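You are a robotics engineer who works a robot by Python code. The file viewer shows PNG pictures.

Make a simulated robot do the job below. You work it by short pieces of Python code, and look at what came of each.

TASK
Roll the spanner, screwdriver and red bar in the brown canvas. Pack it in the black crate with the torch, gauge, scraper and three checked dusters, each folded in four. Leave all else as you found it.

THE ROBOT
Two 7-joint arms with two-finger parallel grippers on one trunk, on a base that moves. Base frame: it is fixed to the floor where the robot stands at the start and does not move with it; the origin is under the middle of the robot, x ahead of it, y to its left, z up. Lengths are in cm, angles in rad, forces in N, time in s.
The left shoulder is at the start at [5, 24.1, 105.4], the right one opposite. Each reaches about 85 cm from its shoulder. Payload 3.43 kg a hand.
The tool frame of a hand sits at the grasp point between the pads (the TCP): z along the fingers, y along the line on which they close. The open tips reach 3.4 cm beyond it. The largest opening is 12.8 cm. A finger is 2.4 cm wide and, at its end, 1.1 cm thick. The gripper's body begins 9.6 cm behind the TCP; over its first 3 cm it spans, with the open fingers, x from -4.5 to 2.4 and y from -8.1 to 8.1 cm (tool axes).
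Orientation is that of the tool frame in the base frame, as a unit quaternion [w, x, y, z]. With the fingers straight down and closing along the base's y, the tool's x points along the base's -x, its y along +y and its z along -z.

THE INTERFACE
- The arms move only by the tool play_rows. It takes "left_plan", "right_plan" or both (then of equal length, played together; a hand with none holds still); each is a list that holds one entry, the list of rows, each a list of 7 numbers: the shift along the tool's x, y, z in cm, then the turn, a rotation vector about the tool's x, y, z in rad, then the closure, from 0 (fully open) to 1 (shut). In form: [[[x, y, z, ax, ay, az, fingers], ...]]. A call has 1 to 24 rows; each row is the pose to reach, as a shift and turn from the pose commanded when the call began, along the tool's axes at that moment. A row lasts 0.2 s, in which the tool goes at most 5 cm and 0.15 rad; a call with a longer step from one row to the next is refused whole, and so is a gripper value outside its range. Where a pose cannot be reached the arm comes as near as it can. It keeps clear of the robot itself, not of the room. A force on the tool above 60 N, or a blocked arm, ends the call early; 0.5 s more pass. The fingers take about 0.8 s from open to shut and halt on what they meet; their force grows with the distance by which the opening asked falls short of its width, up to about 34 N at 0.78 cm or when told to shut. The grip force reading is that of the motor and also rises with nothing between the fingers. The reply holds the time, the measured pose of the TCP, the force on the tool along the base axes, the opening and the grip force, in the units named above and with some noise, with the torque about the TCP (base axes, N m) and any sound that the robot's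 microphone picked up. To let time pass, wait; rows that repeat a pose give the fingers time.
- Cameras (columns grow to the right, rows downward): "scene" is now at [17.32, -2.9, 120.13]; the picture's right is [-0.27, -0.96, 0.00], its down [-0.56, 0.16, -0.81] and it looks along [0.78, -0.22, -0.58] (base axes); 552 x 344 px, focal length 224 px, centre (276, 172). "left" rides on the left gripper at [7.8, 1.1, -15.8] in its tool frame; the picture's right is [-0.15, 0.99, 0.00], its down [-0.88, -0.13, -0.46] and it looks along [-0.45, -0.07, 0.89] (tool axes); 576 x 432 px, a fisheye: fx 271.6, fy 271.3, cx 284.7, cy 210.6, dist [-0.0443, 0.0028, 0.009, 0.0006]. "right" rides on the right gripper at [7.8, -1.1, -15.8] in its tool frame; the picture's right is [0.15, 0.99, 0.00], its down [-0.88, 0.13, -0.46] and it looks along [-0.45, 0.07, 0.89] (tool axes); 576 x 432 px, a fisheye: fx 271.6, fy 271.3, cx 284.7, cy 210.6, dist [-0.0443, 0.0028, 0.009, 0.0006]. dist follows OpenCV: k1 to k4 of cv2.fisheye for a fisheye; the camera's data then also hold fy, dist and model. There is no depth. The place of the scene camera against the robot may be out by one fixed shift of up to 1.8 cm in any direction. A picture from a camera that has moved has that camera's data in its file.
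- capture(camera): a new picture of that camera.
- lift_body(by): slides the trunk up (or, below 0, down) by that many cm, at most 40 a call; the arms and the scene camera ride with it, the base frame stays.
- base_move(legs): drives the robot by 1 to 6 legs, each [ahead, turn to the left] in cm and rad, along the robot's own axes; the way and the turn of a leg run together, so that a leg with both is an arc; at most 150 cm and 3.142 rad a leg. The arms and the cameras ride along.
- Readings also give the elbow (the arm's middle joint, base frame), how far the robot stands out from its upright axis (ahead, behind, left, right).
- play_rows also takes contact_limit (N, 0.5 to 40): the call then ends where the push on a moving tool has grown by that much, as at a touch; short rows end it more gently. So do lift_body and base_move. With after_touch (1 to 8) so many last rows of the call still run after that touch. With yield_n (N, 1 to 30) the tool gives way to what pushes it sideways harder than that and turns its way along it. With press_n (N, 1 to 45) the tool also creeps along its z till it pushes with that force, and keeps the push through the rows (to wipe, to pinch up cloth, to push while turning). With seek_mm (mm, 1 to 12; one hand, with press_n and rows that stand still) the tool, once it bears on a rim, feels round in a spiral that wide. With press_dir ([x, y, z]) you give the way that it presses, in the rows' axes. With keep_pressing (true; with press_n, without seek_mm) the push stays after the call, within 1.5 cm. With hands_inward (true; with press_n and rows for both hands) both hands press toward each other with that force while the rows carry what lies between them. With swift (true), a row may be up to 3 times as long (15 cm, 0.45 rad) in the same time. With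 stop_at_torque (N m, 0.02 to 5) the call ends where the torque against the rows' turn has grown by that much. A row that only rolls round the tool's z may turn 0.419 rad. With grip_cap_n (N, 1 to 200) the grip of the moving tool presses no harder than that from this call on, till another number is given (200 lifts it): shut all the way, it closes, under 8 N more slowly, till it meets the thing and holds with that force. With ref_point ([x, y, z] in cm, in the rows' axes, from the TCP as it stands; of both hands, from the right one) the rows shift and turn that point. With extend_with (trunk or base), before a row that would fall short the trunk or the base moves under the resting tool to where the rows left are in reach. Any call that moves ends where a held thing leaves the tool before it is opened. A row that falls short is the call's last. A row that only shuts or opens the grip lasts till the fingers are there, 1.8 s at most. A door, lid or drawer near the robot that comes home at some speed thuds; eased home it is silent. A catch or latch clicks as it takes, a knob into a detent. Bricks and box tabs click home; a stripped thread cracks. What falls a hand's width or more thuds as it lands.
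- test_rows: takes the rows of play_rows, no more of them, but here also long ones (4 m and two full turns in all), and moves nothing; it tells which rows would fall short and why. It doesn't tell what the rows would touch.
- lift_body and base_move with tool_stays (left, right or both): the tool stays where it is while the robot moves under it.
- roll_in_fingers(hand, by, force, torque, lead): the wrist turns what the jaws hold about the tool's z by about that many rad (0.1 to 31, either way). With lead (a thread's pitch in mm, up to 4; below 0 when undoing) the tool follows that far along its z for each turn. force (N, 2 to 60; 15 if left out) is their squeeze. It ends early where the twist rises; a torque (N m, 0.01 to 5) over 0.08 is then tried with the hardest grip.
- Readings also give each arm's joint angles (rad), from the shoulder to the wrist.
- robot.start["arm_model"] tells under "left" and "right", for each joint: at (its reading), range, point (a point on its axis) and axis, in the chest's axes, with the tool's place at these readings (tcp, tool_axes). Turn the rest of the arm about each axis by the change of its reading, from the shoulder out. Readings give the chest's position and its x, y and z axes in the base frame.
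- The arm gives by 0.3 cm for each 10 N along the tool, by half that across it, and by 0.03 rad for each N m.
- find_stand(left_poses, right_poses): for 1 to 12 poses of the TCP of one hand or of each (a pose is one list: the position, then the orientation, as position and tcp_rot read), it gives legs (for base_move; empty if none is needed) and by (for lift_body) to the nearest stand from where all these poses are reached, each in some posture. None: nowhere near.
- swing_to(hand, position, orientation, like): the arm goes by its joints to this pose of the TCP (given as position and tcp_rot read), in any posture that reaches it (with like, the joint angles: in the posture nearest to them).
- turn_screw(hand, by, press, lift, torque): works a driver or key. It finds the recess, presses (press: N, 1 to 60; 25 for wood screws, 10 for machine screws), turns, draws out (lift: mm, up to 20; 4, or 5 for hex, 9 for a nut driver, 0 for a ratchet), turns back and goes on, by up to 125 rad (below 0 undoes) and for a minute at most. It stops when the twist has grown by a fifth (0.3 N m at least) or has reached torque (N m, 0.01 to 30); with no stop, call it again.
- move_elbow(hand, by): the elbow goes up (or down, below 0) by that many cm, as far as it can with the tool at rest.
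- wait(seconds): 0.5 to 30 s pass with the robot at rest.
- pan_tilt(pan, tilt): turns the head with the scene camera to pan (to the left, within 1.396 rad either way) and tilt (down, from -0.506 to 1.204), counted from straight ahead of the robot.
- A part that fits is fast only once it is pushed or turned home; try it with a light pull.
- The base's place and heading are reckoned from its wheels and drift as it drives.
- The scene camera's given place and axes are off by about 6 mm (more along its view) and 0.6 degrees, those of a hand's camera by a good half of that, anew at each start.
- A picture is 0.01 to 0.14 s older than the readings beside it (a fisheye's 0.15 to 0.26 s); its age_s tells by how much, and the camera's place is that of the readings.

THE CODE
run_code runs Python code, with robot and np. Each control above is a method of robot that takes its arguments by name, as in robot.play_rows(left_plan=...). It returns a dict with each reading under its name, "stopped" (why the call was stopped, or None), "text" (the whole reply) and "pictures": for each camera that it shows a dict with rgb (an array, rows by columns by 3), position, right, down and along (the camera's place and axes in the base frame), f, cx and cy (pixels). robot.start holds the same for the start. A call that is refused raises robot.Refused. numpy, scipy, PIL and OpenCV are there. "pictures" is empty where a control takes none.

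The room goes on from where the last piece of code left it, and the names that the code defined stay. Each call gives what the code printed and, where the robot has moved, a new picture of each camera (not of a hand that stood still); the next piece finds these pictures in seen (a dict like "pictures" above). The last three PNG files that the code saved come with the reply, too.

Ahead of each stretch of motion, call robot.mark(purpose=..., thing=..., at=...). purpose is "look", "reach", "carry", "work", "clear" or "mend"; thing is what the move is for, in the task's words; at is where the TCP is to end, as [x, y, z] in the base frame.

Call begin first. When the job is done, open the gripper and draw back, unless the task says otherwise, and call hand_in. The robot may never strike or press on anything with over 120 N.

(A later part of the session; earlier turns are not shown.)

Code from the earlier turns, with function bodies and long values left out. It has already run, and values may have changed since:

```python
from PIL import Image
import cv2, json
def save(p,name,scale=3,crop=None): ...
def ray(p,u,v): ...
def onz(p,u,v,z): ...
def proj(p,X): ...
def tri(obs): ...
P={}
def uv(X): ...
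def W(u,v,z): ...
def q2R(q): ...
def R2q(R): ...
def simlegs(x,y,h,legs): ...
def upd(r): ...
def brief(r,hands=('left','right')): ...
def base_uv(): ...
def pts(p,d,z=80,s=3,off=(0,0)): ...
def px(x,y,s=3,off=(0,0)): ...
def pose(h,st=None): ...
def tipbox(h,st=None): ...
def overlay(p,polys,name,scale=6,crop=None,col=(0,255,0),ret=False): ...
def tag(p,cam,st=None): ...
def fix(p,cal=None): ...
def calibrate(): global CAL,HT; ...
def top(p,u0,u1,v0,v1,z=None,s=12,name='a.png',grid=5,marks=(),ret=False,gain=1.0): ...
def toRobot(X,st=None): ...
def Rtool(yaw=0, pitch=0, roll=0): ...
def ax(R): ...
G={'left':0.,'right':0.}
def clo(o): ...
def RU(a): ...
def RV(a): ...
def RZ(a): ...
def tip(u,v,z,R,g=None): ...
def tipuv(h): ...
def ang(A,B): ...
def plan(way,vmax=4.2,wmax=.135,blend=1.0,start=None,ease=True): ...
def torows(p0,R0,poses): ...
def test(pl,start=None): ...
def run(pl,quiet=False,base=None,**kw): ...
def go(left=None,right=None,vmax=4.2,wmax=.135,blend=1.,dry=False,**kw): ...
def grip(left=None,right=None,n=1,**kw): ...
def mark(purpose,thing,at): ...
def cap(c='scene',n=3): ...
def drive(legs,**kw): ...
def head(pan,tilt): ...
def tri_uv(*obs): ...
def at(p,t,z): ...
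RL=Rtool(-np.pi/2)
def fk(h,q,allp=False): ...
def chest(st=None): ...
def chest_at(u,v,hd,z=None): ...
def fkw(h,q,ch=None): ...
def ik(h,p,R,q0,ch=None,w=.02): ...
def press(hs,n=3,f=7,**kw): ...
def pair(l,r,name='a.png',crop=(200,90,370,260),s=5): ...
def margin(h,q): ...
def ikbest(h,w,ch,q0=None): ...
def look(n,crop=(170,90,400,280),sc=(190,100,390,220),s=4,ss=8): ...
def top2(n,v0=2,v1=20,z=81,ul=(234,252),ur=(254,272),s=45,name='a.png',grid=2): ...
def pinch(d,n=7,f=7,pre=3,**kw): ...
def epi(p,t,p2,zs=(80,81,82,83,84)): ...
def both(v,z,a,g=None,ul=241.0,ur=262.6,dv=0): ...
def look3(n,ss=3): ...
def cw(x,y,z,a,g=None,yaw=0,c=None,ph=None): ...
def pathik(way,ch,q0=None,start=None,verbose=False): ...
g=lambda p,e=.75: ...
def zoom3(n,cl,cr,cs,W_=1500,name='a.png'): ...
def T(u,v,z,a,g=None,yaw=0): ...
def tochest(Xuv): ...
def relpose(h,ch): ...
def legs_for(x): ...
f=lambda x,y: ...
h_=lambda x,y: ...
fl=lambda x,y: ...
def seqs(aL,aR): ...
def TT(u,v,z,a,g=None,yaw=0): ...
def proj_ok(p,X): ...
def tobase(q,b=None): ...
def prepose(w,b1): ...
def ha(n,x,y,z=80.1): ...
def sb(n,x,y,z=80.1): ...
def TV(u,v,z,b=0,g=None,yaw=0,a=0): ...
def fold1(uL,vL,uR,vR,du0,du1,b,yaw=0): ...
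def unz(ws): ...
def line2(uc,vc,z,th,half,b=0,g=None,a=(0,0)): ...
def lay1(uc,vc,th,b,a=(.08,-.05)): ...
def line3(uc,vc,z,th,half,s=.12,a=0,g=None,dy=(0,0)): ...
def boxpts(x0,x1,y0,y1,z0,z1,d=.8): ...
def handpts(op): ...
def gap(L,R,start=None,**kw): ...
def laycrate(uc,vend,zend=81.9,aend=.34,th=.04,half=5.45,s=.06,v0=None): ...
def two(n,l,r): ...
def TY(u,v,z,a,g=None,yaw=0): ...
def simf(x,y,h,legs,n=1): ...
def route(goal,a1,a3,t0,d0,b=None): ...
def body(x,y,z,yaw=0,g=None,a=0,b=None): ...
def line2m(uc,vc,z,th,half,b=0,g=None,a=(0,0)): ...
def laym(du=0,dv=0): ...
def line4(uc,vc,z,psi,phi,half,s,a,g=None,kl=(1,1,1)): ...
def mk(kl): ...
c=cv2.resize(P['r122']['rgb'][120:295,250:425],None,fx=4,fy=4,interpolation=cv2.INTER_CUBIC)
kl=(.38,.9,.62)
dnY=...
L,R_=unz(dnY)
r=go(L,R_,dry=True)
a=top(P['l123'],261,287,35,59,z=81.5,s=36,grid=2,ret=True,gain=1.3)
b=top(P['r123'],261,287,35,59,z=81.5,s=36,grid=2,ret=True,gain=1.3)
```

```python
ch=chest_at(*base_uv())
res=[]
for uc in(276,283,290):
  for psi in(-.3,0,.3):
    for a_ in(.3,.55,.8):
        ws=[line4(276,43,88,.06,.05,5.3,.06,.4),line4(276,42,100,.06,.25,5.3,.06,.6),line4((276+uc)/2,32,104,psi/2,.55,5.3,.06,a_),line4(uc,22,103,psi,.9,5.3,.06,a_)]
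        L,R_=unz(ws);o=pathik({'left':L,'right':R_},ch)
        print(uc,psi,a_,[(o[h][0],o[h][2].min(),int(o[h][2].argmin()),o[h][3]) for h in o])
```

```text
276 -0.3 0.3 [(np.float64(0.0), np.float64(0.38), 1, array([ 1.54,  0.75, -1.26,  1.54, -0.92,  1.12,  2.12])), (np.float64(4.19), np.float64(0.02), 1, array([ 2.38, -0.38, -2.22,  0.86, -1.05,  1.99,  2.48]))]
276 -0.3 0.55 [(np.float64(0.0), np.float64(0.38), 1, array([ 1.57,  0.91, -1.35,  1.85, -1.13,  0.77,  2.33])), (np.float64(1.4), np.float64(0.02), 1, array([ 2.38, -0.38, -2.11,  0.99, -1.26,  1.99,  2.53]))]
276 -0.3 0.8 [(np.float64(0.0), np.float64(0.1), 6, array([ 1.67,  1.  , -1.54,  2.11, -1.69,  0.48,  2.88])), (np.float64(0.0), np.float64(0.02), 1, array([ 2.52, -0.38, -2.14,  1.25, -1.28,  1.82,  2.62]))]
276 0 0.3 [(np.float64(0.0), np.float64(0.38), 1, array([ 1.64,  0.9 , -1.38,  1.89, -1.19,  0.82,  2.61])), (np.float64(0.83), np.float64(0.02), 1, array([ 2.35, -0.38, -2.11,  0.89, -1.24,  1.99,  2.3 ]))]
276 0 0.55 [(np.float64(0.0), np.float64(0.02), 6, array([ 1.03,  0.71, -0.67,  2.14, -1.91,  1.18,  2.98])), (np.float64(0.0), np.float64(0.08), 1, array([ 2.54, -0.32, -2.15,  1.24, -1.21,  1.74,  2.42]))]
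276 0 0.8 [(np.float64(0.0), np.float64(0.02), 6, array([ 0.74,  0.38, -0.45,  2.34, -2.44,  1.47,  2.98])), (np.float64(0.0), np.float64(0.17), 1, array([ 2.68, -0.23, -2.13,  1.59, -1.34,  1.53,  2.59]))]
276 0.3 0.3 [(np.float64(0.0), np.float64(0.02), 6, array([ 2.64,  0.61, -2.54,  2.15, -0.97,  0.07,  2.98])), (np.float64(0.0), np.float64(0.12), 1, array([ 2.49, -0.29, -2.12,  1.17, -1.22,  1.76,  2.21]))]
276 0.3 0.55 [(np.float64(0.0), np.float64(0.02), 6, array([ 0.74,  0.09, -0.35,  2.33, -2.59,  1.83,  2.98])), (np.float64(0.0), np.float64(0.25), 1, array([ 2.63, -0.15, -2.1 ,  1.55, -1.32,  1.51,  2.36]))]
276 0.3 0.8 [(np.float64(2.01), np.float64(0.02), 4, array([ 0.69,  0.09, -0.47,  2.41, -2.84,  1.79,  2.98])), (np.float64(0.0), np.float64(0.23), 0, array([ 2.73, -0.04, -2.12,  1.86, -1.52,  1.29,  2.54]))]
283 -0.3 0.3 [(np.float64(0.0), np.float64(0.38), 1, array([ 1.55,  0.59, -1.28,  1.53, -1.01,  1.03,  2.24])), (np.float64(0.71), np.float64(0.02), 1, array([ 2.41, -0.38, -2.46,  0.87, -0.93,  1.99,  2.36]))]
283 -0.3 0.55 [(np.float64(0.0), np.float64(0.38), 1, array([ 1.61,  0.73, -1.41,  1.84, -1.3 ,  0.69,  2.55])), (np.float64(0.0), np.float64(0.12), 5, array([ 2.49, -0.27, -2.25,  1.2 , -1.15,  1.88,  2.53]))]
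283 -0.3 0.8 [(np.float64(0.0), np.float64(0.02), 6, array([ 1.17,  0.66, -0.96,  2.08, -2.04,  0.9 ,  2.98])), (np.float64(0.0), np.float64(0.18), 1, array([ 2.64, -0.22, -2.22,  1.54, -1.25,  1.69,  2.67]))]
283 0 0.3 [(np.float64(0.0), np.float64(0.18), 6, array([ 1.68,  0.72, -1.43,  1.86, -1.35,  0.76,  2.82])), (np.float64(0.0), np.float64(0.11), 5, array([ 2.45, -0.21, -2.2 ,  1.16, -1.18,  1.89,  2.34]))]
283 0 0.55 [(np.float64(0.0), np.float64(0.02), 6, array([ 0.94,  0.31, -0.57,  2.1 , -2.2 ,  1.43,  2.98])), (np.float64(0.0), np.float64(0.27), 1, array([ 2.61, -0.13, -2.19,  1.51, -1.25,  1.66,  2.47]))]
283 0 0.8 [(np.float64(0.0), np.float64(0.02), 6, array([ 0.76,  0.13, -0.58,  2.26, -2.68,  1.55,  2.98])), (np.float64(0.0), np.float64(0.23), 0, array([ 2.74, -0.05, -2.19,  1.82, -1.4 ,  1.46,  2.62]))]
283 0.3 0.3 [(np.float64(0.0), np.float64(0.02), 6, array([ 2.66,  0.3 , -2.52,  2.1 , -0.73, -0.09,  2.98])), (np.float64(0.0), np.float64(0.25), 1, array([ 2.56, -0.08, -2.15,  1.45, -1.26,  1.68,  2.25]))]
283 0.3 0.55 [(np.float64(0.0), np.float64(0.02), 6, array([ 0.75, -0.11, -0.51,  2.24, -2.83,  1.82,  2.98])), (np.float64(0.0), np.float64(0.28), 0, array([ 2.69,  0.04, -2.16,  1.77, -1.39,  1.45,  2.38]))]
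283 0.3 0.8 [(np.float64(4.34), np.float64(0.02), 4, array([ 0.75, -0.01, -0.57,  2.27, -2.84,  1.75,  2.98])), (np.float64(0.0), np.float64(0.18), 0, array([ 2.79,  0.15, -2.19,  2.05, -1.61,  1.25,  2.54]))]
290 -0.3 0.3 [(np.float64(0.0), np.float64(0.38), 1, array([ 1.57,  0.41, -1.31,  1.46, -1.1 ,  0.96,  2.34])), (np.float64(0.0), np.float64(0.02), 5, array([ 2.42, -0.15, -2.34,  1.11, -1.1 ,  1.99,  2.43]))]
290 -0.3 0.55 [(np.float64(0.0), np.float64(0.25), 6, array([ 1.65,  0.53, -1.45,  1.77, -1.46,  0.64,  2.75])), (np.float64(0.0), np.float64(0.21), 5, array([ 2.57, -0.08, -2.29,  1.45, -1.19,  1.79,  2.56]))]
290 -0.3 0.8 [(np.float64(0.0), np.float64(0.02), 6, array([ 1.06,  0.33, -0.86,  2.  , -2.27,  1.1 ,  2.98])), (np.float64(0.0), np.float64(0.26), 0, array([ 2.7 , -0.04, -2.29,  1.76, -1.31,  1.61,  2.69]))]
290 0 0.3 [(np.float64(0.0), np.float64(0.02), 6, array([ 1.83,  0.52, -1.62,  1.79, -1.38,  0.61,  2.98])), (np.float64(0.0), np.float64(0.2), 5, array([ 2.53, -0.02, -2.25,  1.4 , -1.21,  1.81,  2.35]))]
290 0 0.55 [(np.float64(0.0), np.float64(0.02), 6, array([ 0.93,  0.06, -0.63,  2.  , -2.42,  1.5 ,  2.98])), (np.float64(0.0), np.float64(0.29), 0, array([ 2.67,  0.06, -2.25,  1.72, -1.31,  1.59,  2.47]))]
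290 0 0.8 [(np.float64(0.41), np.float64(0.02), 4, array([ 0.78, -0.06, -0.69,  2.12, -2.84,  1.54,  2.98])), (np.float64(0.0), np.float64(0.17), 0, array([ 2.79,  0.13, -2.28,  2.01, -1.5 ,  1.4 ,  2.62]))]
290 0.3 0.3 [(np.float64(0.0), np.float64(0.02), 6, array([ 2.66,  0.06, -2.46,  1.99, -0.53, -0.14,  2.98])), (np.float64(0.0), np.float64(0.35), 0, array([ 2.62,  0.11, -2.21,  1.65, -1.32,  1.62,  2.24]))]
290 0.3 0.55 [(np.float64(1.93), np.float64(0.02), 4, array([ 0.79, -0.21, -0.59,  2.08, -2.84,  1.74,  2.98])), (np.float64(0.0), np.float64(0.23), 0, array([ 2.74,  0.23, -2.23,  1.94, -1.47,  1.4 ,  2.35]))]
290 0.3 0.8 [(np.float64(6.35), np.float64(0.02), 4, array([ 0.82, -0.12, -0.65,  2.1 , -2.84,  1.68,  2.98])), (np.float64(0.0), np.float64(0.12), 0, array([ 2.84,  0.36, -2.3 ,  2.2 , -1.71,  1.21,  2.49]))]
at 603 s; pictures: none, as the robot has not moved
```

```python
ws=[line4(276,42.5,88,.06,.05,5.3,.06,.4),line4(277,42,101,.04,.3,5.3,.06,.55),line4(282,34,106,-.12,.6,5.3,.06,.52),line4(287,24,103.5,-.25,.92,5.3,.06,.5)]
L,R_=unz(ws);print(gap(L,R_).min());r=go(L,R_,dry=True)
if 'every row' in r['text']:
    mark('mend','yellow checked duster',L[-1][0])
    go(L,R_,vmax=3,wmax=.1)
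    look3(124)
```

```text
3.0
12 rows; every row is in reach
t=606.8 stop=None
  left joints allow a turn about the tool's z of: [5.585, -2.094]
  right joints allow a turn about the tool's z of: [0.524, -5.411]
 left tip=[283.81  24.75  99.26] err=[-0.08 -0.05 -0.04]/0.006 F=[-0.51 -0.93  2.1 ] open=0.24 grip=27.7 q=[ 1.64  0.59 -1.43  1.71 -1.31  0.68  2.59]
 right tip=[290.14  23.1  107.68] err=[ 0.03 -0.11 -0.04]/0.004 F=[-1.77  1.06  0.8 ] open=0.32 grip=31.0 q=[ 2.45 -0.17 -2.25  1.2  -1.26  1.88  2.44]
at 608 s; pictures: scene, right, left, b.png, a.png
```

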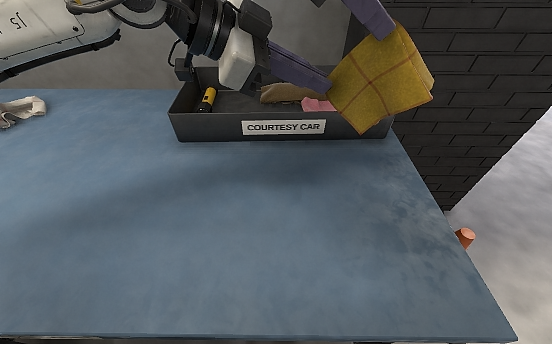

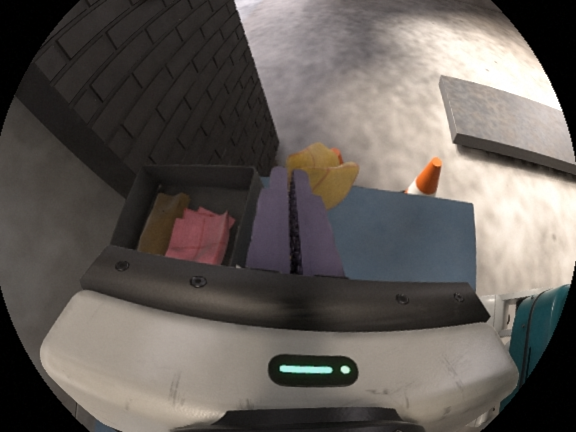

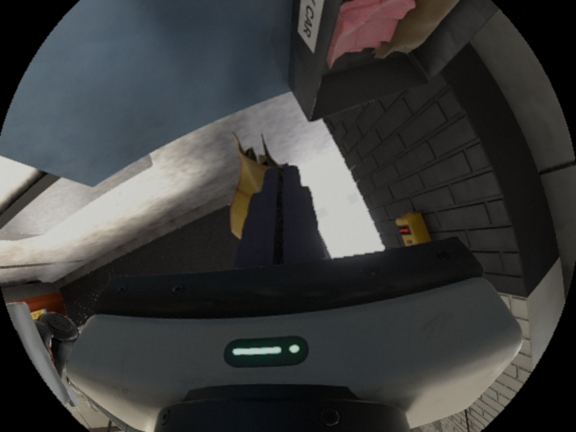

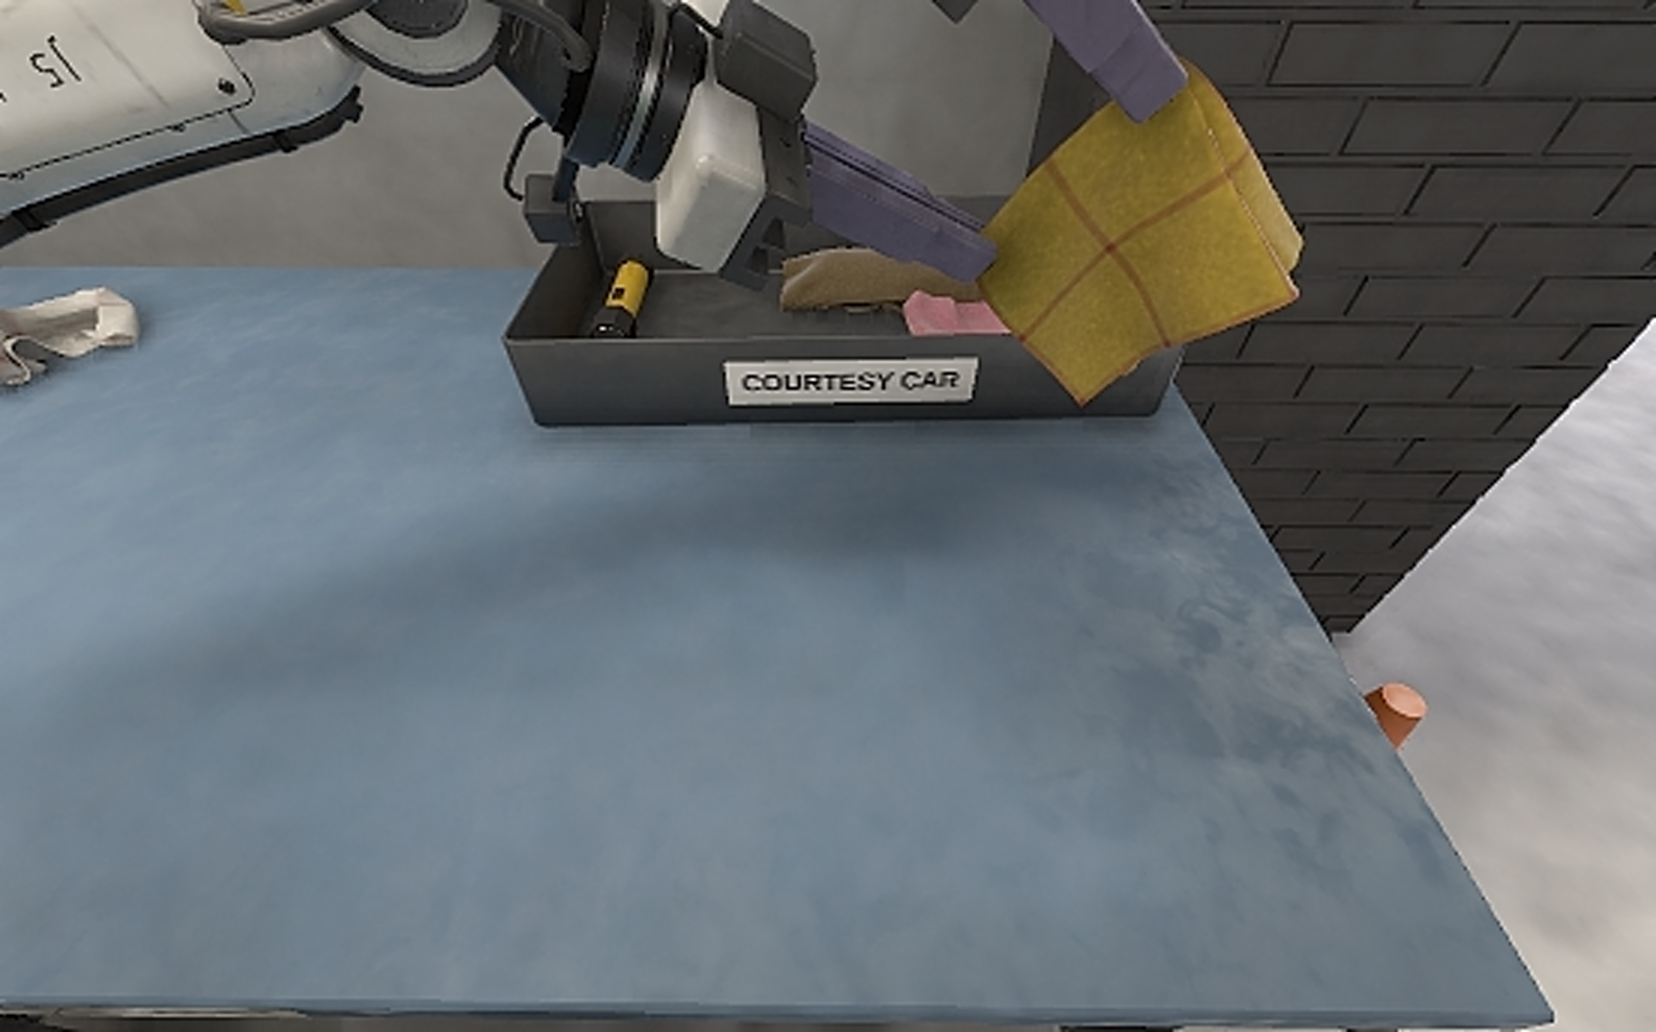

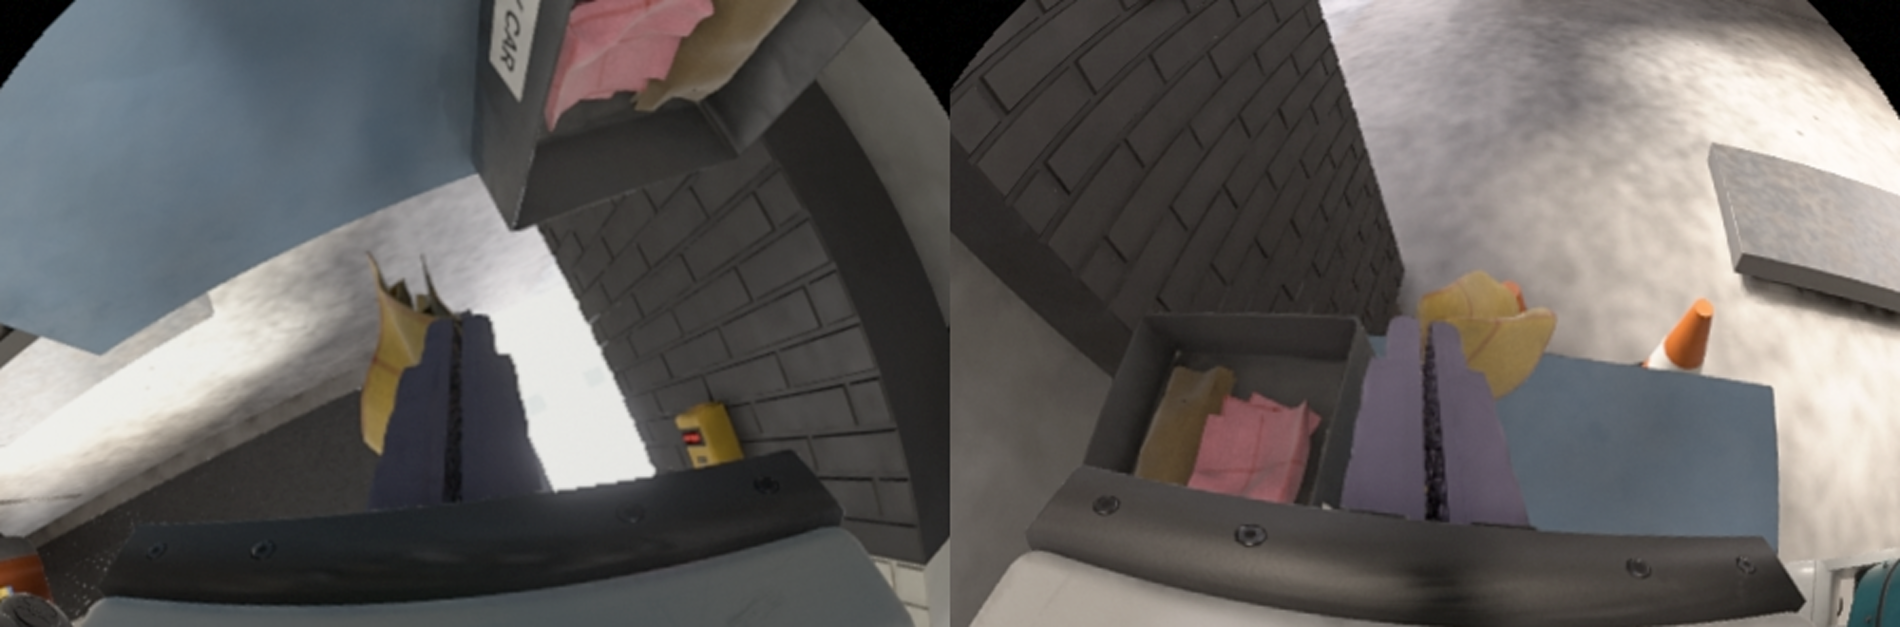

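```python
def zoom3(n,sbox,lbox,rbox,H=620,name='a.png',gam=.7):
    ims=[]
    for k,b in(('s',sbox),('l',lbox),('r',rbox)):
        if b is None: continue
        im=P[k+str(n)]['rgb'][b[1]:b[3],b[0]:b[2]];f=H/im.shape[0]
        ims.append(cv2.resize(im,(int(im.shape[1]*f),H),interpolation=cv2.INTER_CUBIC))
    Image.fromarray(np.clip(255*(np.hstack(ims)/255.)**gam,0,255).astype(np.uint8)).save(name)
zoom3(124,(310,10,445,145),(200,115,330,245),None,H=900)
print(tri_uv((P['s124'],px(1083,403,3,(0,0))),(P['l124'],(40+367/1.9,252/1.9))))
print(tri_uv((P['s124'],px(1135,371,3,(0,0))),(P['l124'],(40+402/1.9,279/1.9))))
print(tri_uv((P['s124'],px(1298,293,3,(0,0))),(P['r124'],(40+(1555-950)/1.9,315/1.9))))
```

```text
(array([291.73,  23.28,  90.37]), array([0.04, 0.04]))
(array([294.98,  24.82,  91.74]), array([0.01, 0.01]))
(array([297.68,  18.16, 100.43]), array([0.09, 0.09]))
at 608 s; pictures: a.png
```

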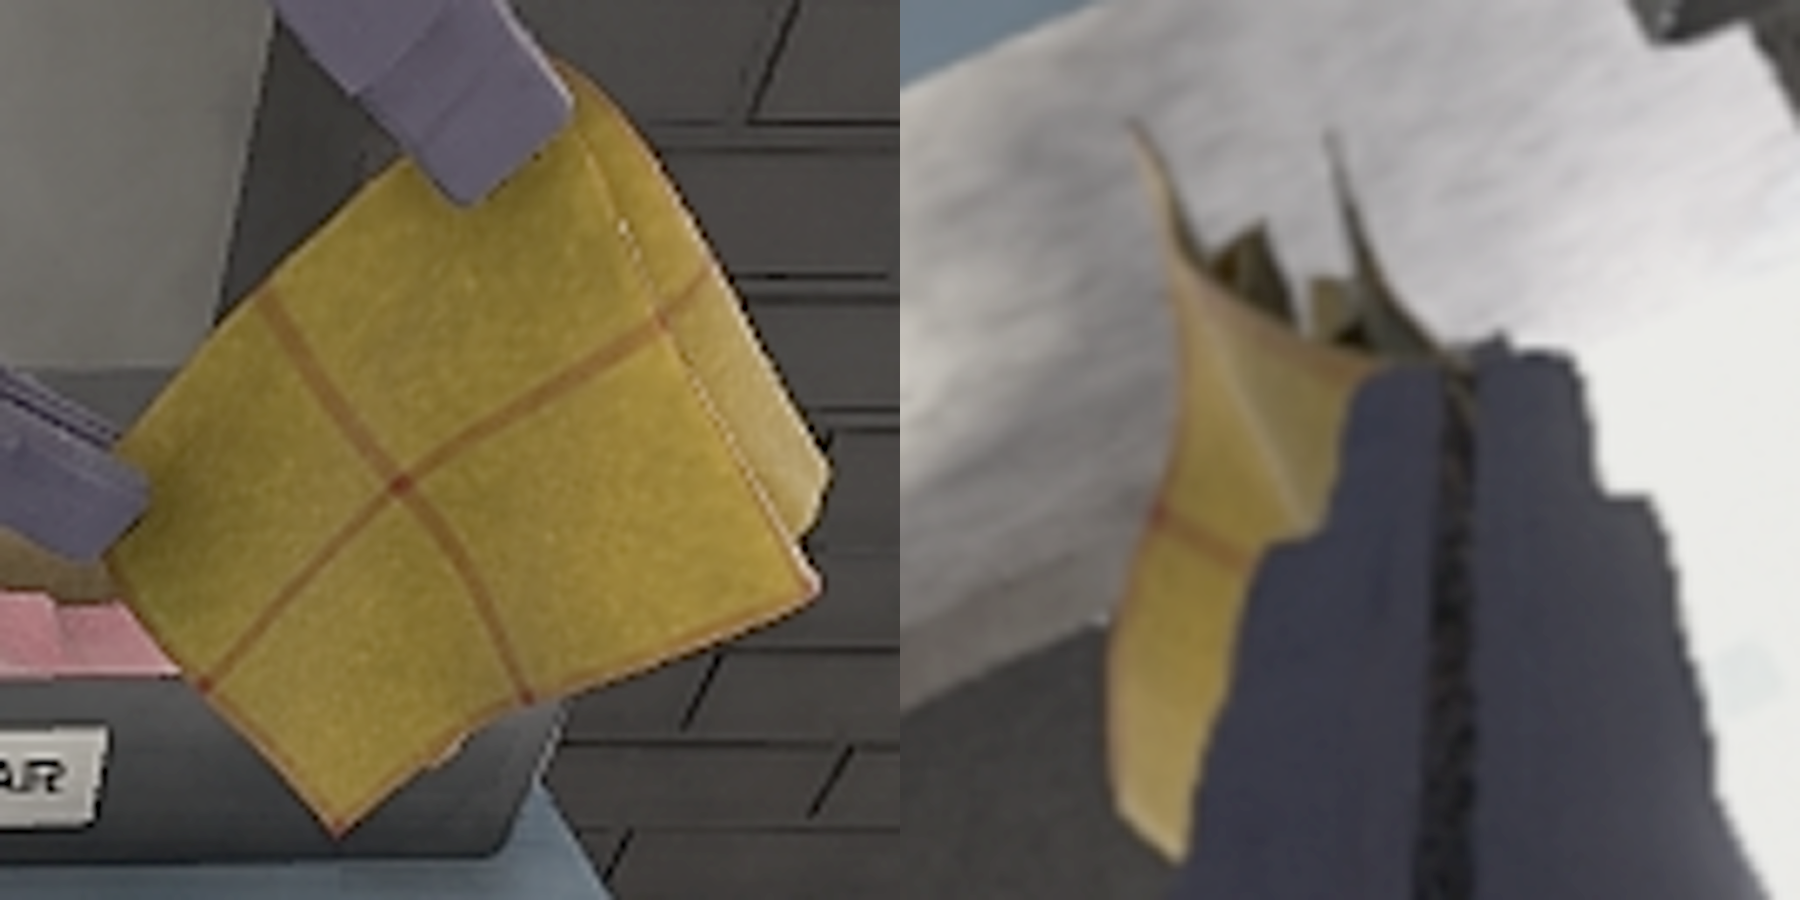

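```python
Rl=RZ(-.25)@RV(-.92)@RU(.35)@RV(-.06)@RL
p0=np.array([283.8,24.75,99.26]);dd=np.array([.72,-.15,-.68]);dr=np.array([6.3,-1.65,8.4])/10.6
p1=p0+1.6*dd+.4*dr
mark('mend','yellow checked duster',tip(*p1,Rl)[0])
grip(left=clo(3.6))
go([tip(*p1,Rl,clo(3.6))],None,vmax=.7,wmax=.06)
look3(125)
zoom3(125,(310,10,445,145),(200,115,330,245),None,H=900)
```

```text
t=608.7 stop=None
  left_mean force: [-0.45, -0.72, 2.58]
  right_mean force: [-1.34, 1.36, 0.63]
  left joints allow a turn about the tool's z of: [5.585, -2.094]
 left tip=[283.82  24.75  99.27] err=[ 0.01 -0.01  0.01]/0.000 F=[-0.14 -0.79  2.5 ] open=3.64 grip=0.1 q=[ 1.64  0.59 -1.43  1.71 -1.31  0.68  2.59]
t=610.7 stop=None
  left joints allow a turn about the tool's z of: [5.411, -1.745]
 left tip=[285.23  24.45  98.49] err=[ 0.04 -0.    0.  ]/0.005 F=[ 0.88 -2.13  1.8 ] open=3.64 grip=0.1 q=[ 1.59  0.49 -1.36  1.52 -1.12  0.85  2.38]
at 611 s; pictures: scene, left, b.png, a.png
```

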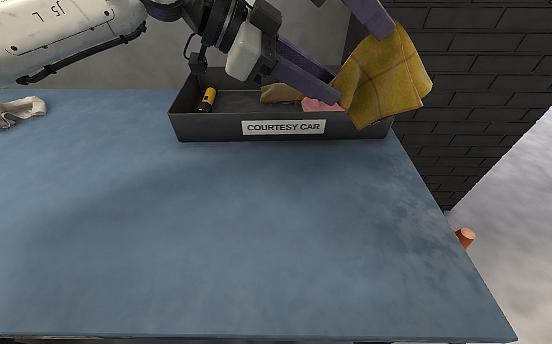

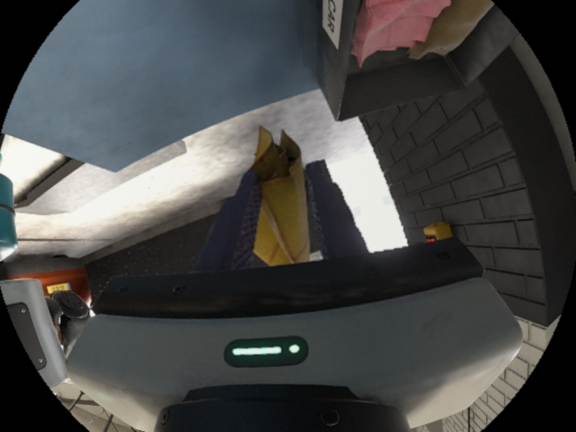

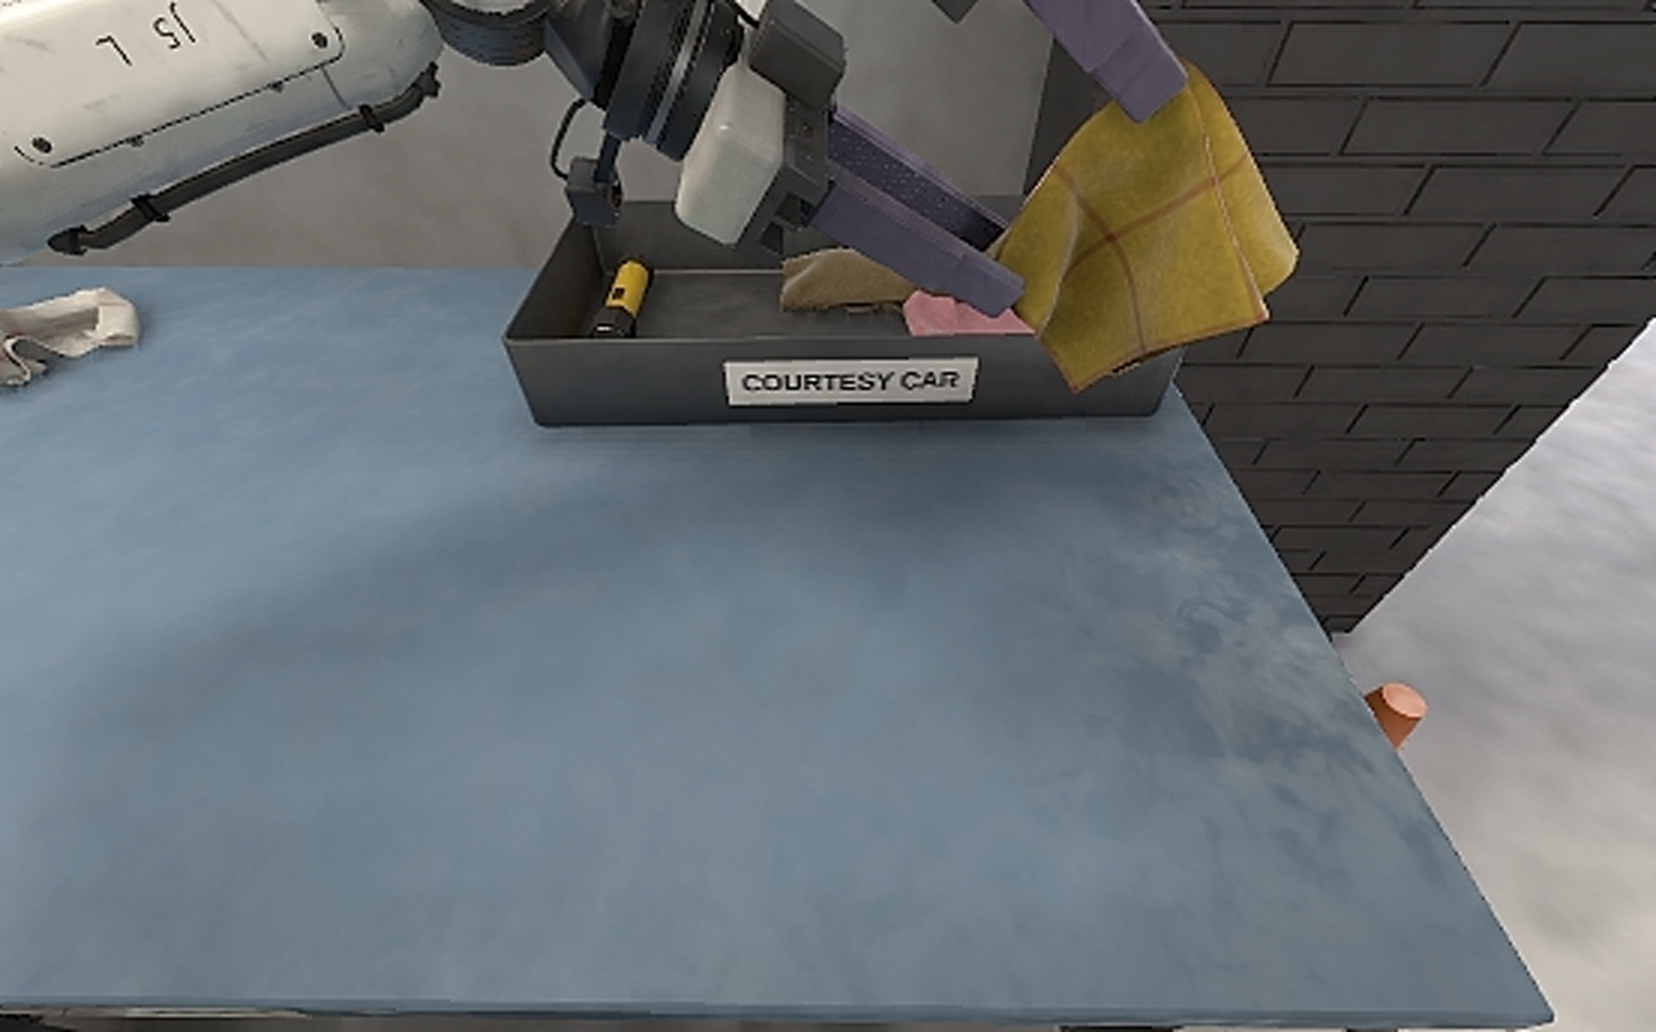

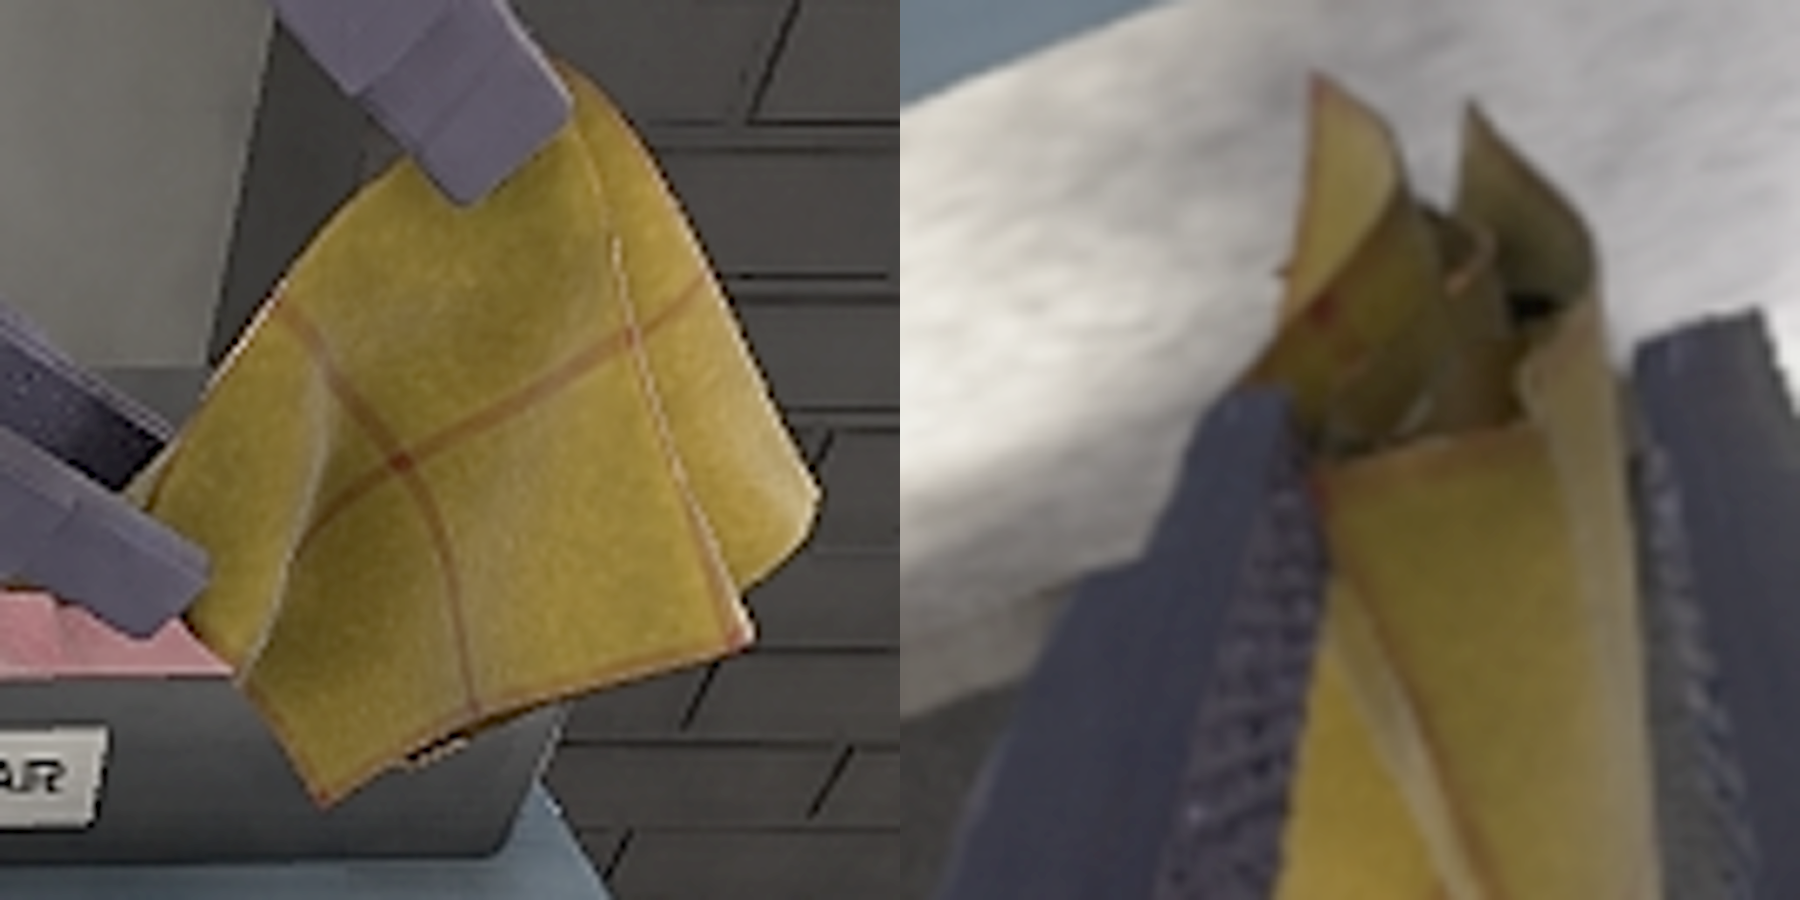

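```python
P['l125']=cap('left',10);P['s125']=cap('scene',6)
im=P['l125']['rgb'][118:208,235:325].astype(float);im=np.clip(255*((im-15)/150).clip(0)**.75,0,255).astype(np.uint8)
im2=P['s125']['rgb'][60:140,315:395].astype(float);im2=np.clip(255*((im2-10)/190).clip(0)**.8,0,255).astype(np.uint8)
Image.fromarray(np.hstack([cv2.resize(im,(900,900),interpolation=cv2.INTER_CUBIC),cv2.resize(im2,(900,900),interpolation=cv2.INTER_CUBIC)])).save('a.png')
def tl(l,s):
    X,e=tri_uv((P['l125'],l),(P['s125'],s));p,R=pose('left');return X,e,np.round((W(*X)-p)@R-[0,0,3.4],2)
print('shoulder',tl((249.1,170.6),(346,112)))
print('corner',tl((260,125.8),(358.6,130.5)))
print('apex',tl((260.7,185.1),(332,86)))
print('inner c',tl((279,145),(372,125.5)))
```

```text
shoulder (array([287.55,  22.04,  95.86]), array([0.18, 0.18]), array([ 0.58, -2.97,  2.99]))
corner (array([291.57,  24.31,  90.45]), array([0.05, 0.05]), array([ 3.26, -2.  ,  9.51]))
apex (array([284.52,  23.15,  98.91]), array([0.67, 0.67]), array([-0.16, -1.16, -1.  ]))
inner c (array([294.3 ,  25.34,  91.7 ]), array([0.71, 0.71]), array([ 0.91, -0.83, 11.3 ]))
at 611 s; pictures: a.png
```

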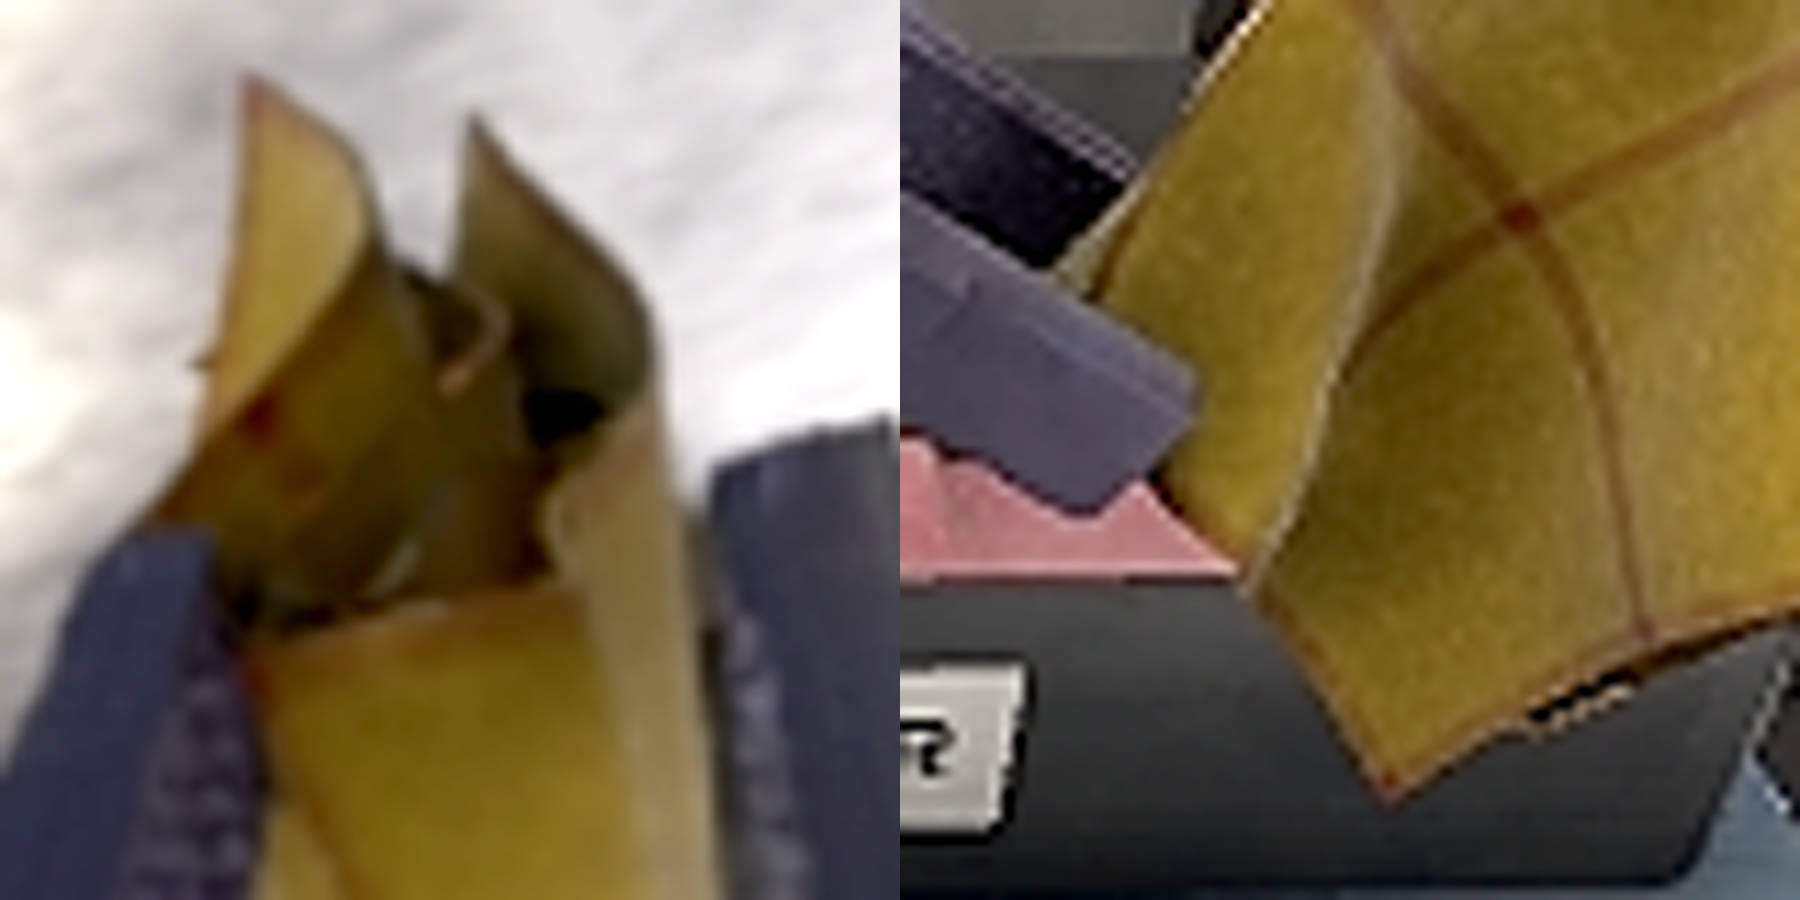

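```python
p,Rc=pose('left');pt=p+3.4*Rc[:,2]
tgt=uv(pt+Rc@np.array([-1.4,-.6,1.9]));print(tgt,np.linalg.norm(tgt-tipuv('right')))
Rl=RZ(-.25)@RV(-1.0)@RU(.66)@RV(-.08)@RL
w1=tip(*uv(pt+Rc@np.array([-.3,-.5,0])),RZ(-.25)@RV(-.95)@RU(.5)@RV(-.07)@RL,clo(7));w2=tip(*tgt,Rl,clo(7))
pr=(*pose('right'),G['right'])
print(gap([w1,w2],[pr,pr]));r=go([w1,w2],None,dry=True)
if 'every row' in r['text']:
    mark('mend','yellow checked duster',w2[0])
    go([w1,w2],None,vmax=.7,wmax=.05)
    look3(126)
    zoom3(126,(310,10,445,145),(200,115,350,265),None,H=900)
```

```text
[287.61  23.91  98.55] 9.524328094648157
[3.1 3.1 3.1 3. ]
4 rows; every row is in reach
t=613.9 stop=None
  left joints allow a turn about the tool's z of: [6.109, -3.665]
 left tip=[287.57  23.96  98.58] err=[-0.03  0.06  0.04]/0.004 F=[-0.21 -1.78  3.1 ] open=7.04 grip=0.0 q=[ 2.15  0.42 -2.17  1.87 -0.39 -0.09  2.07]
at 614 s; pictures: scene, left, b.png, a.png
```

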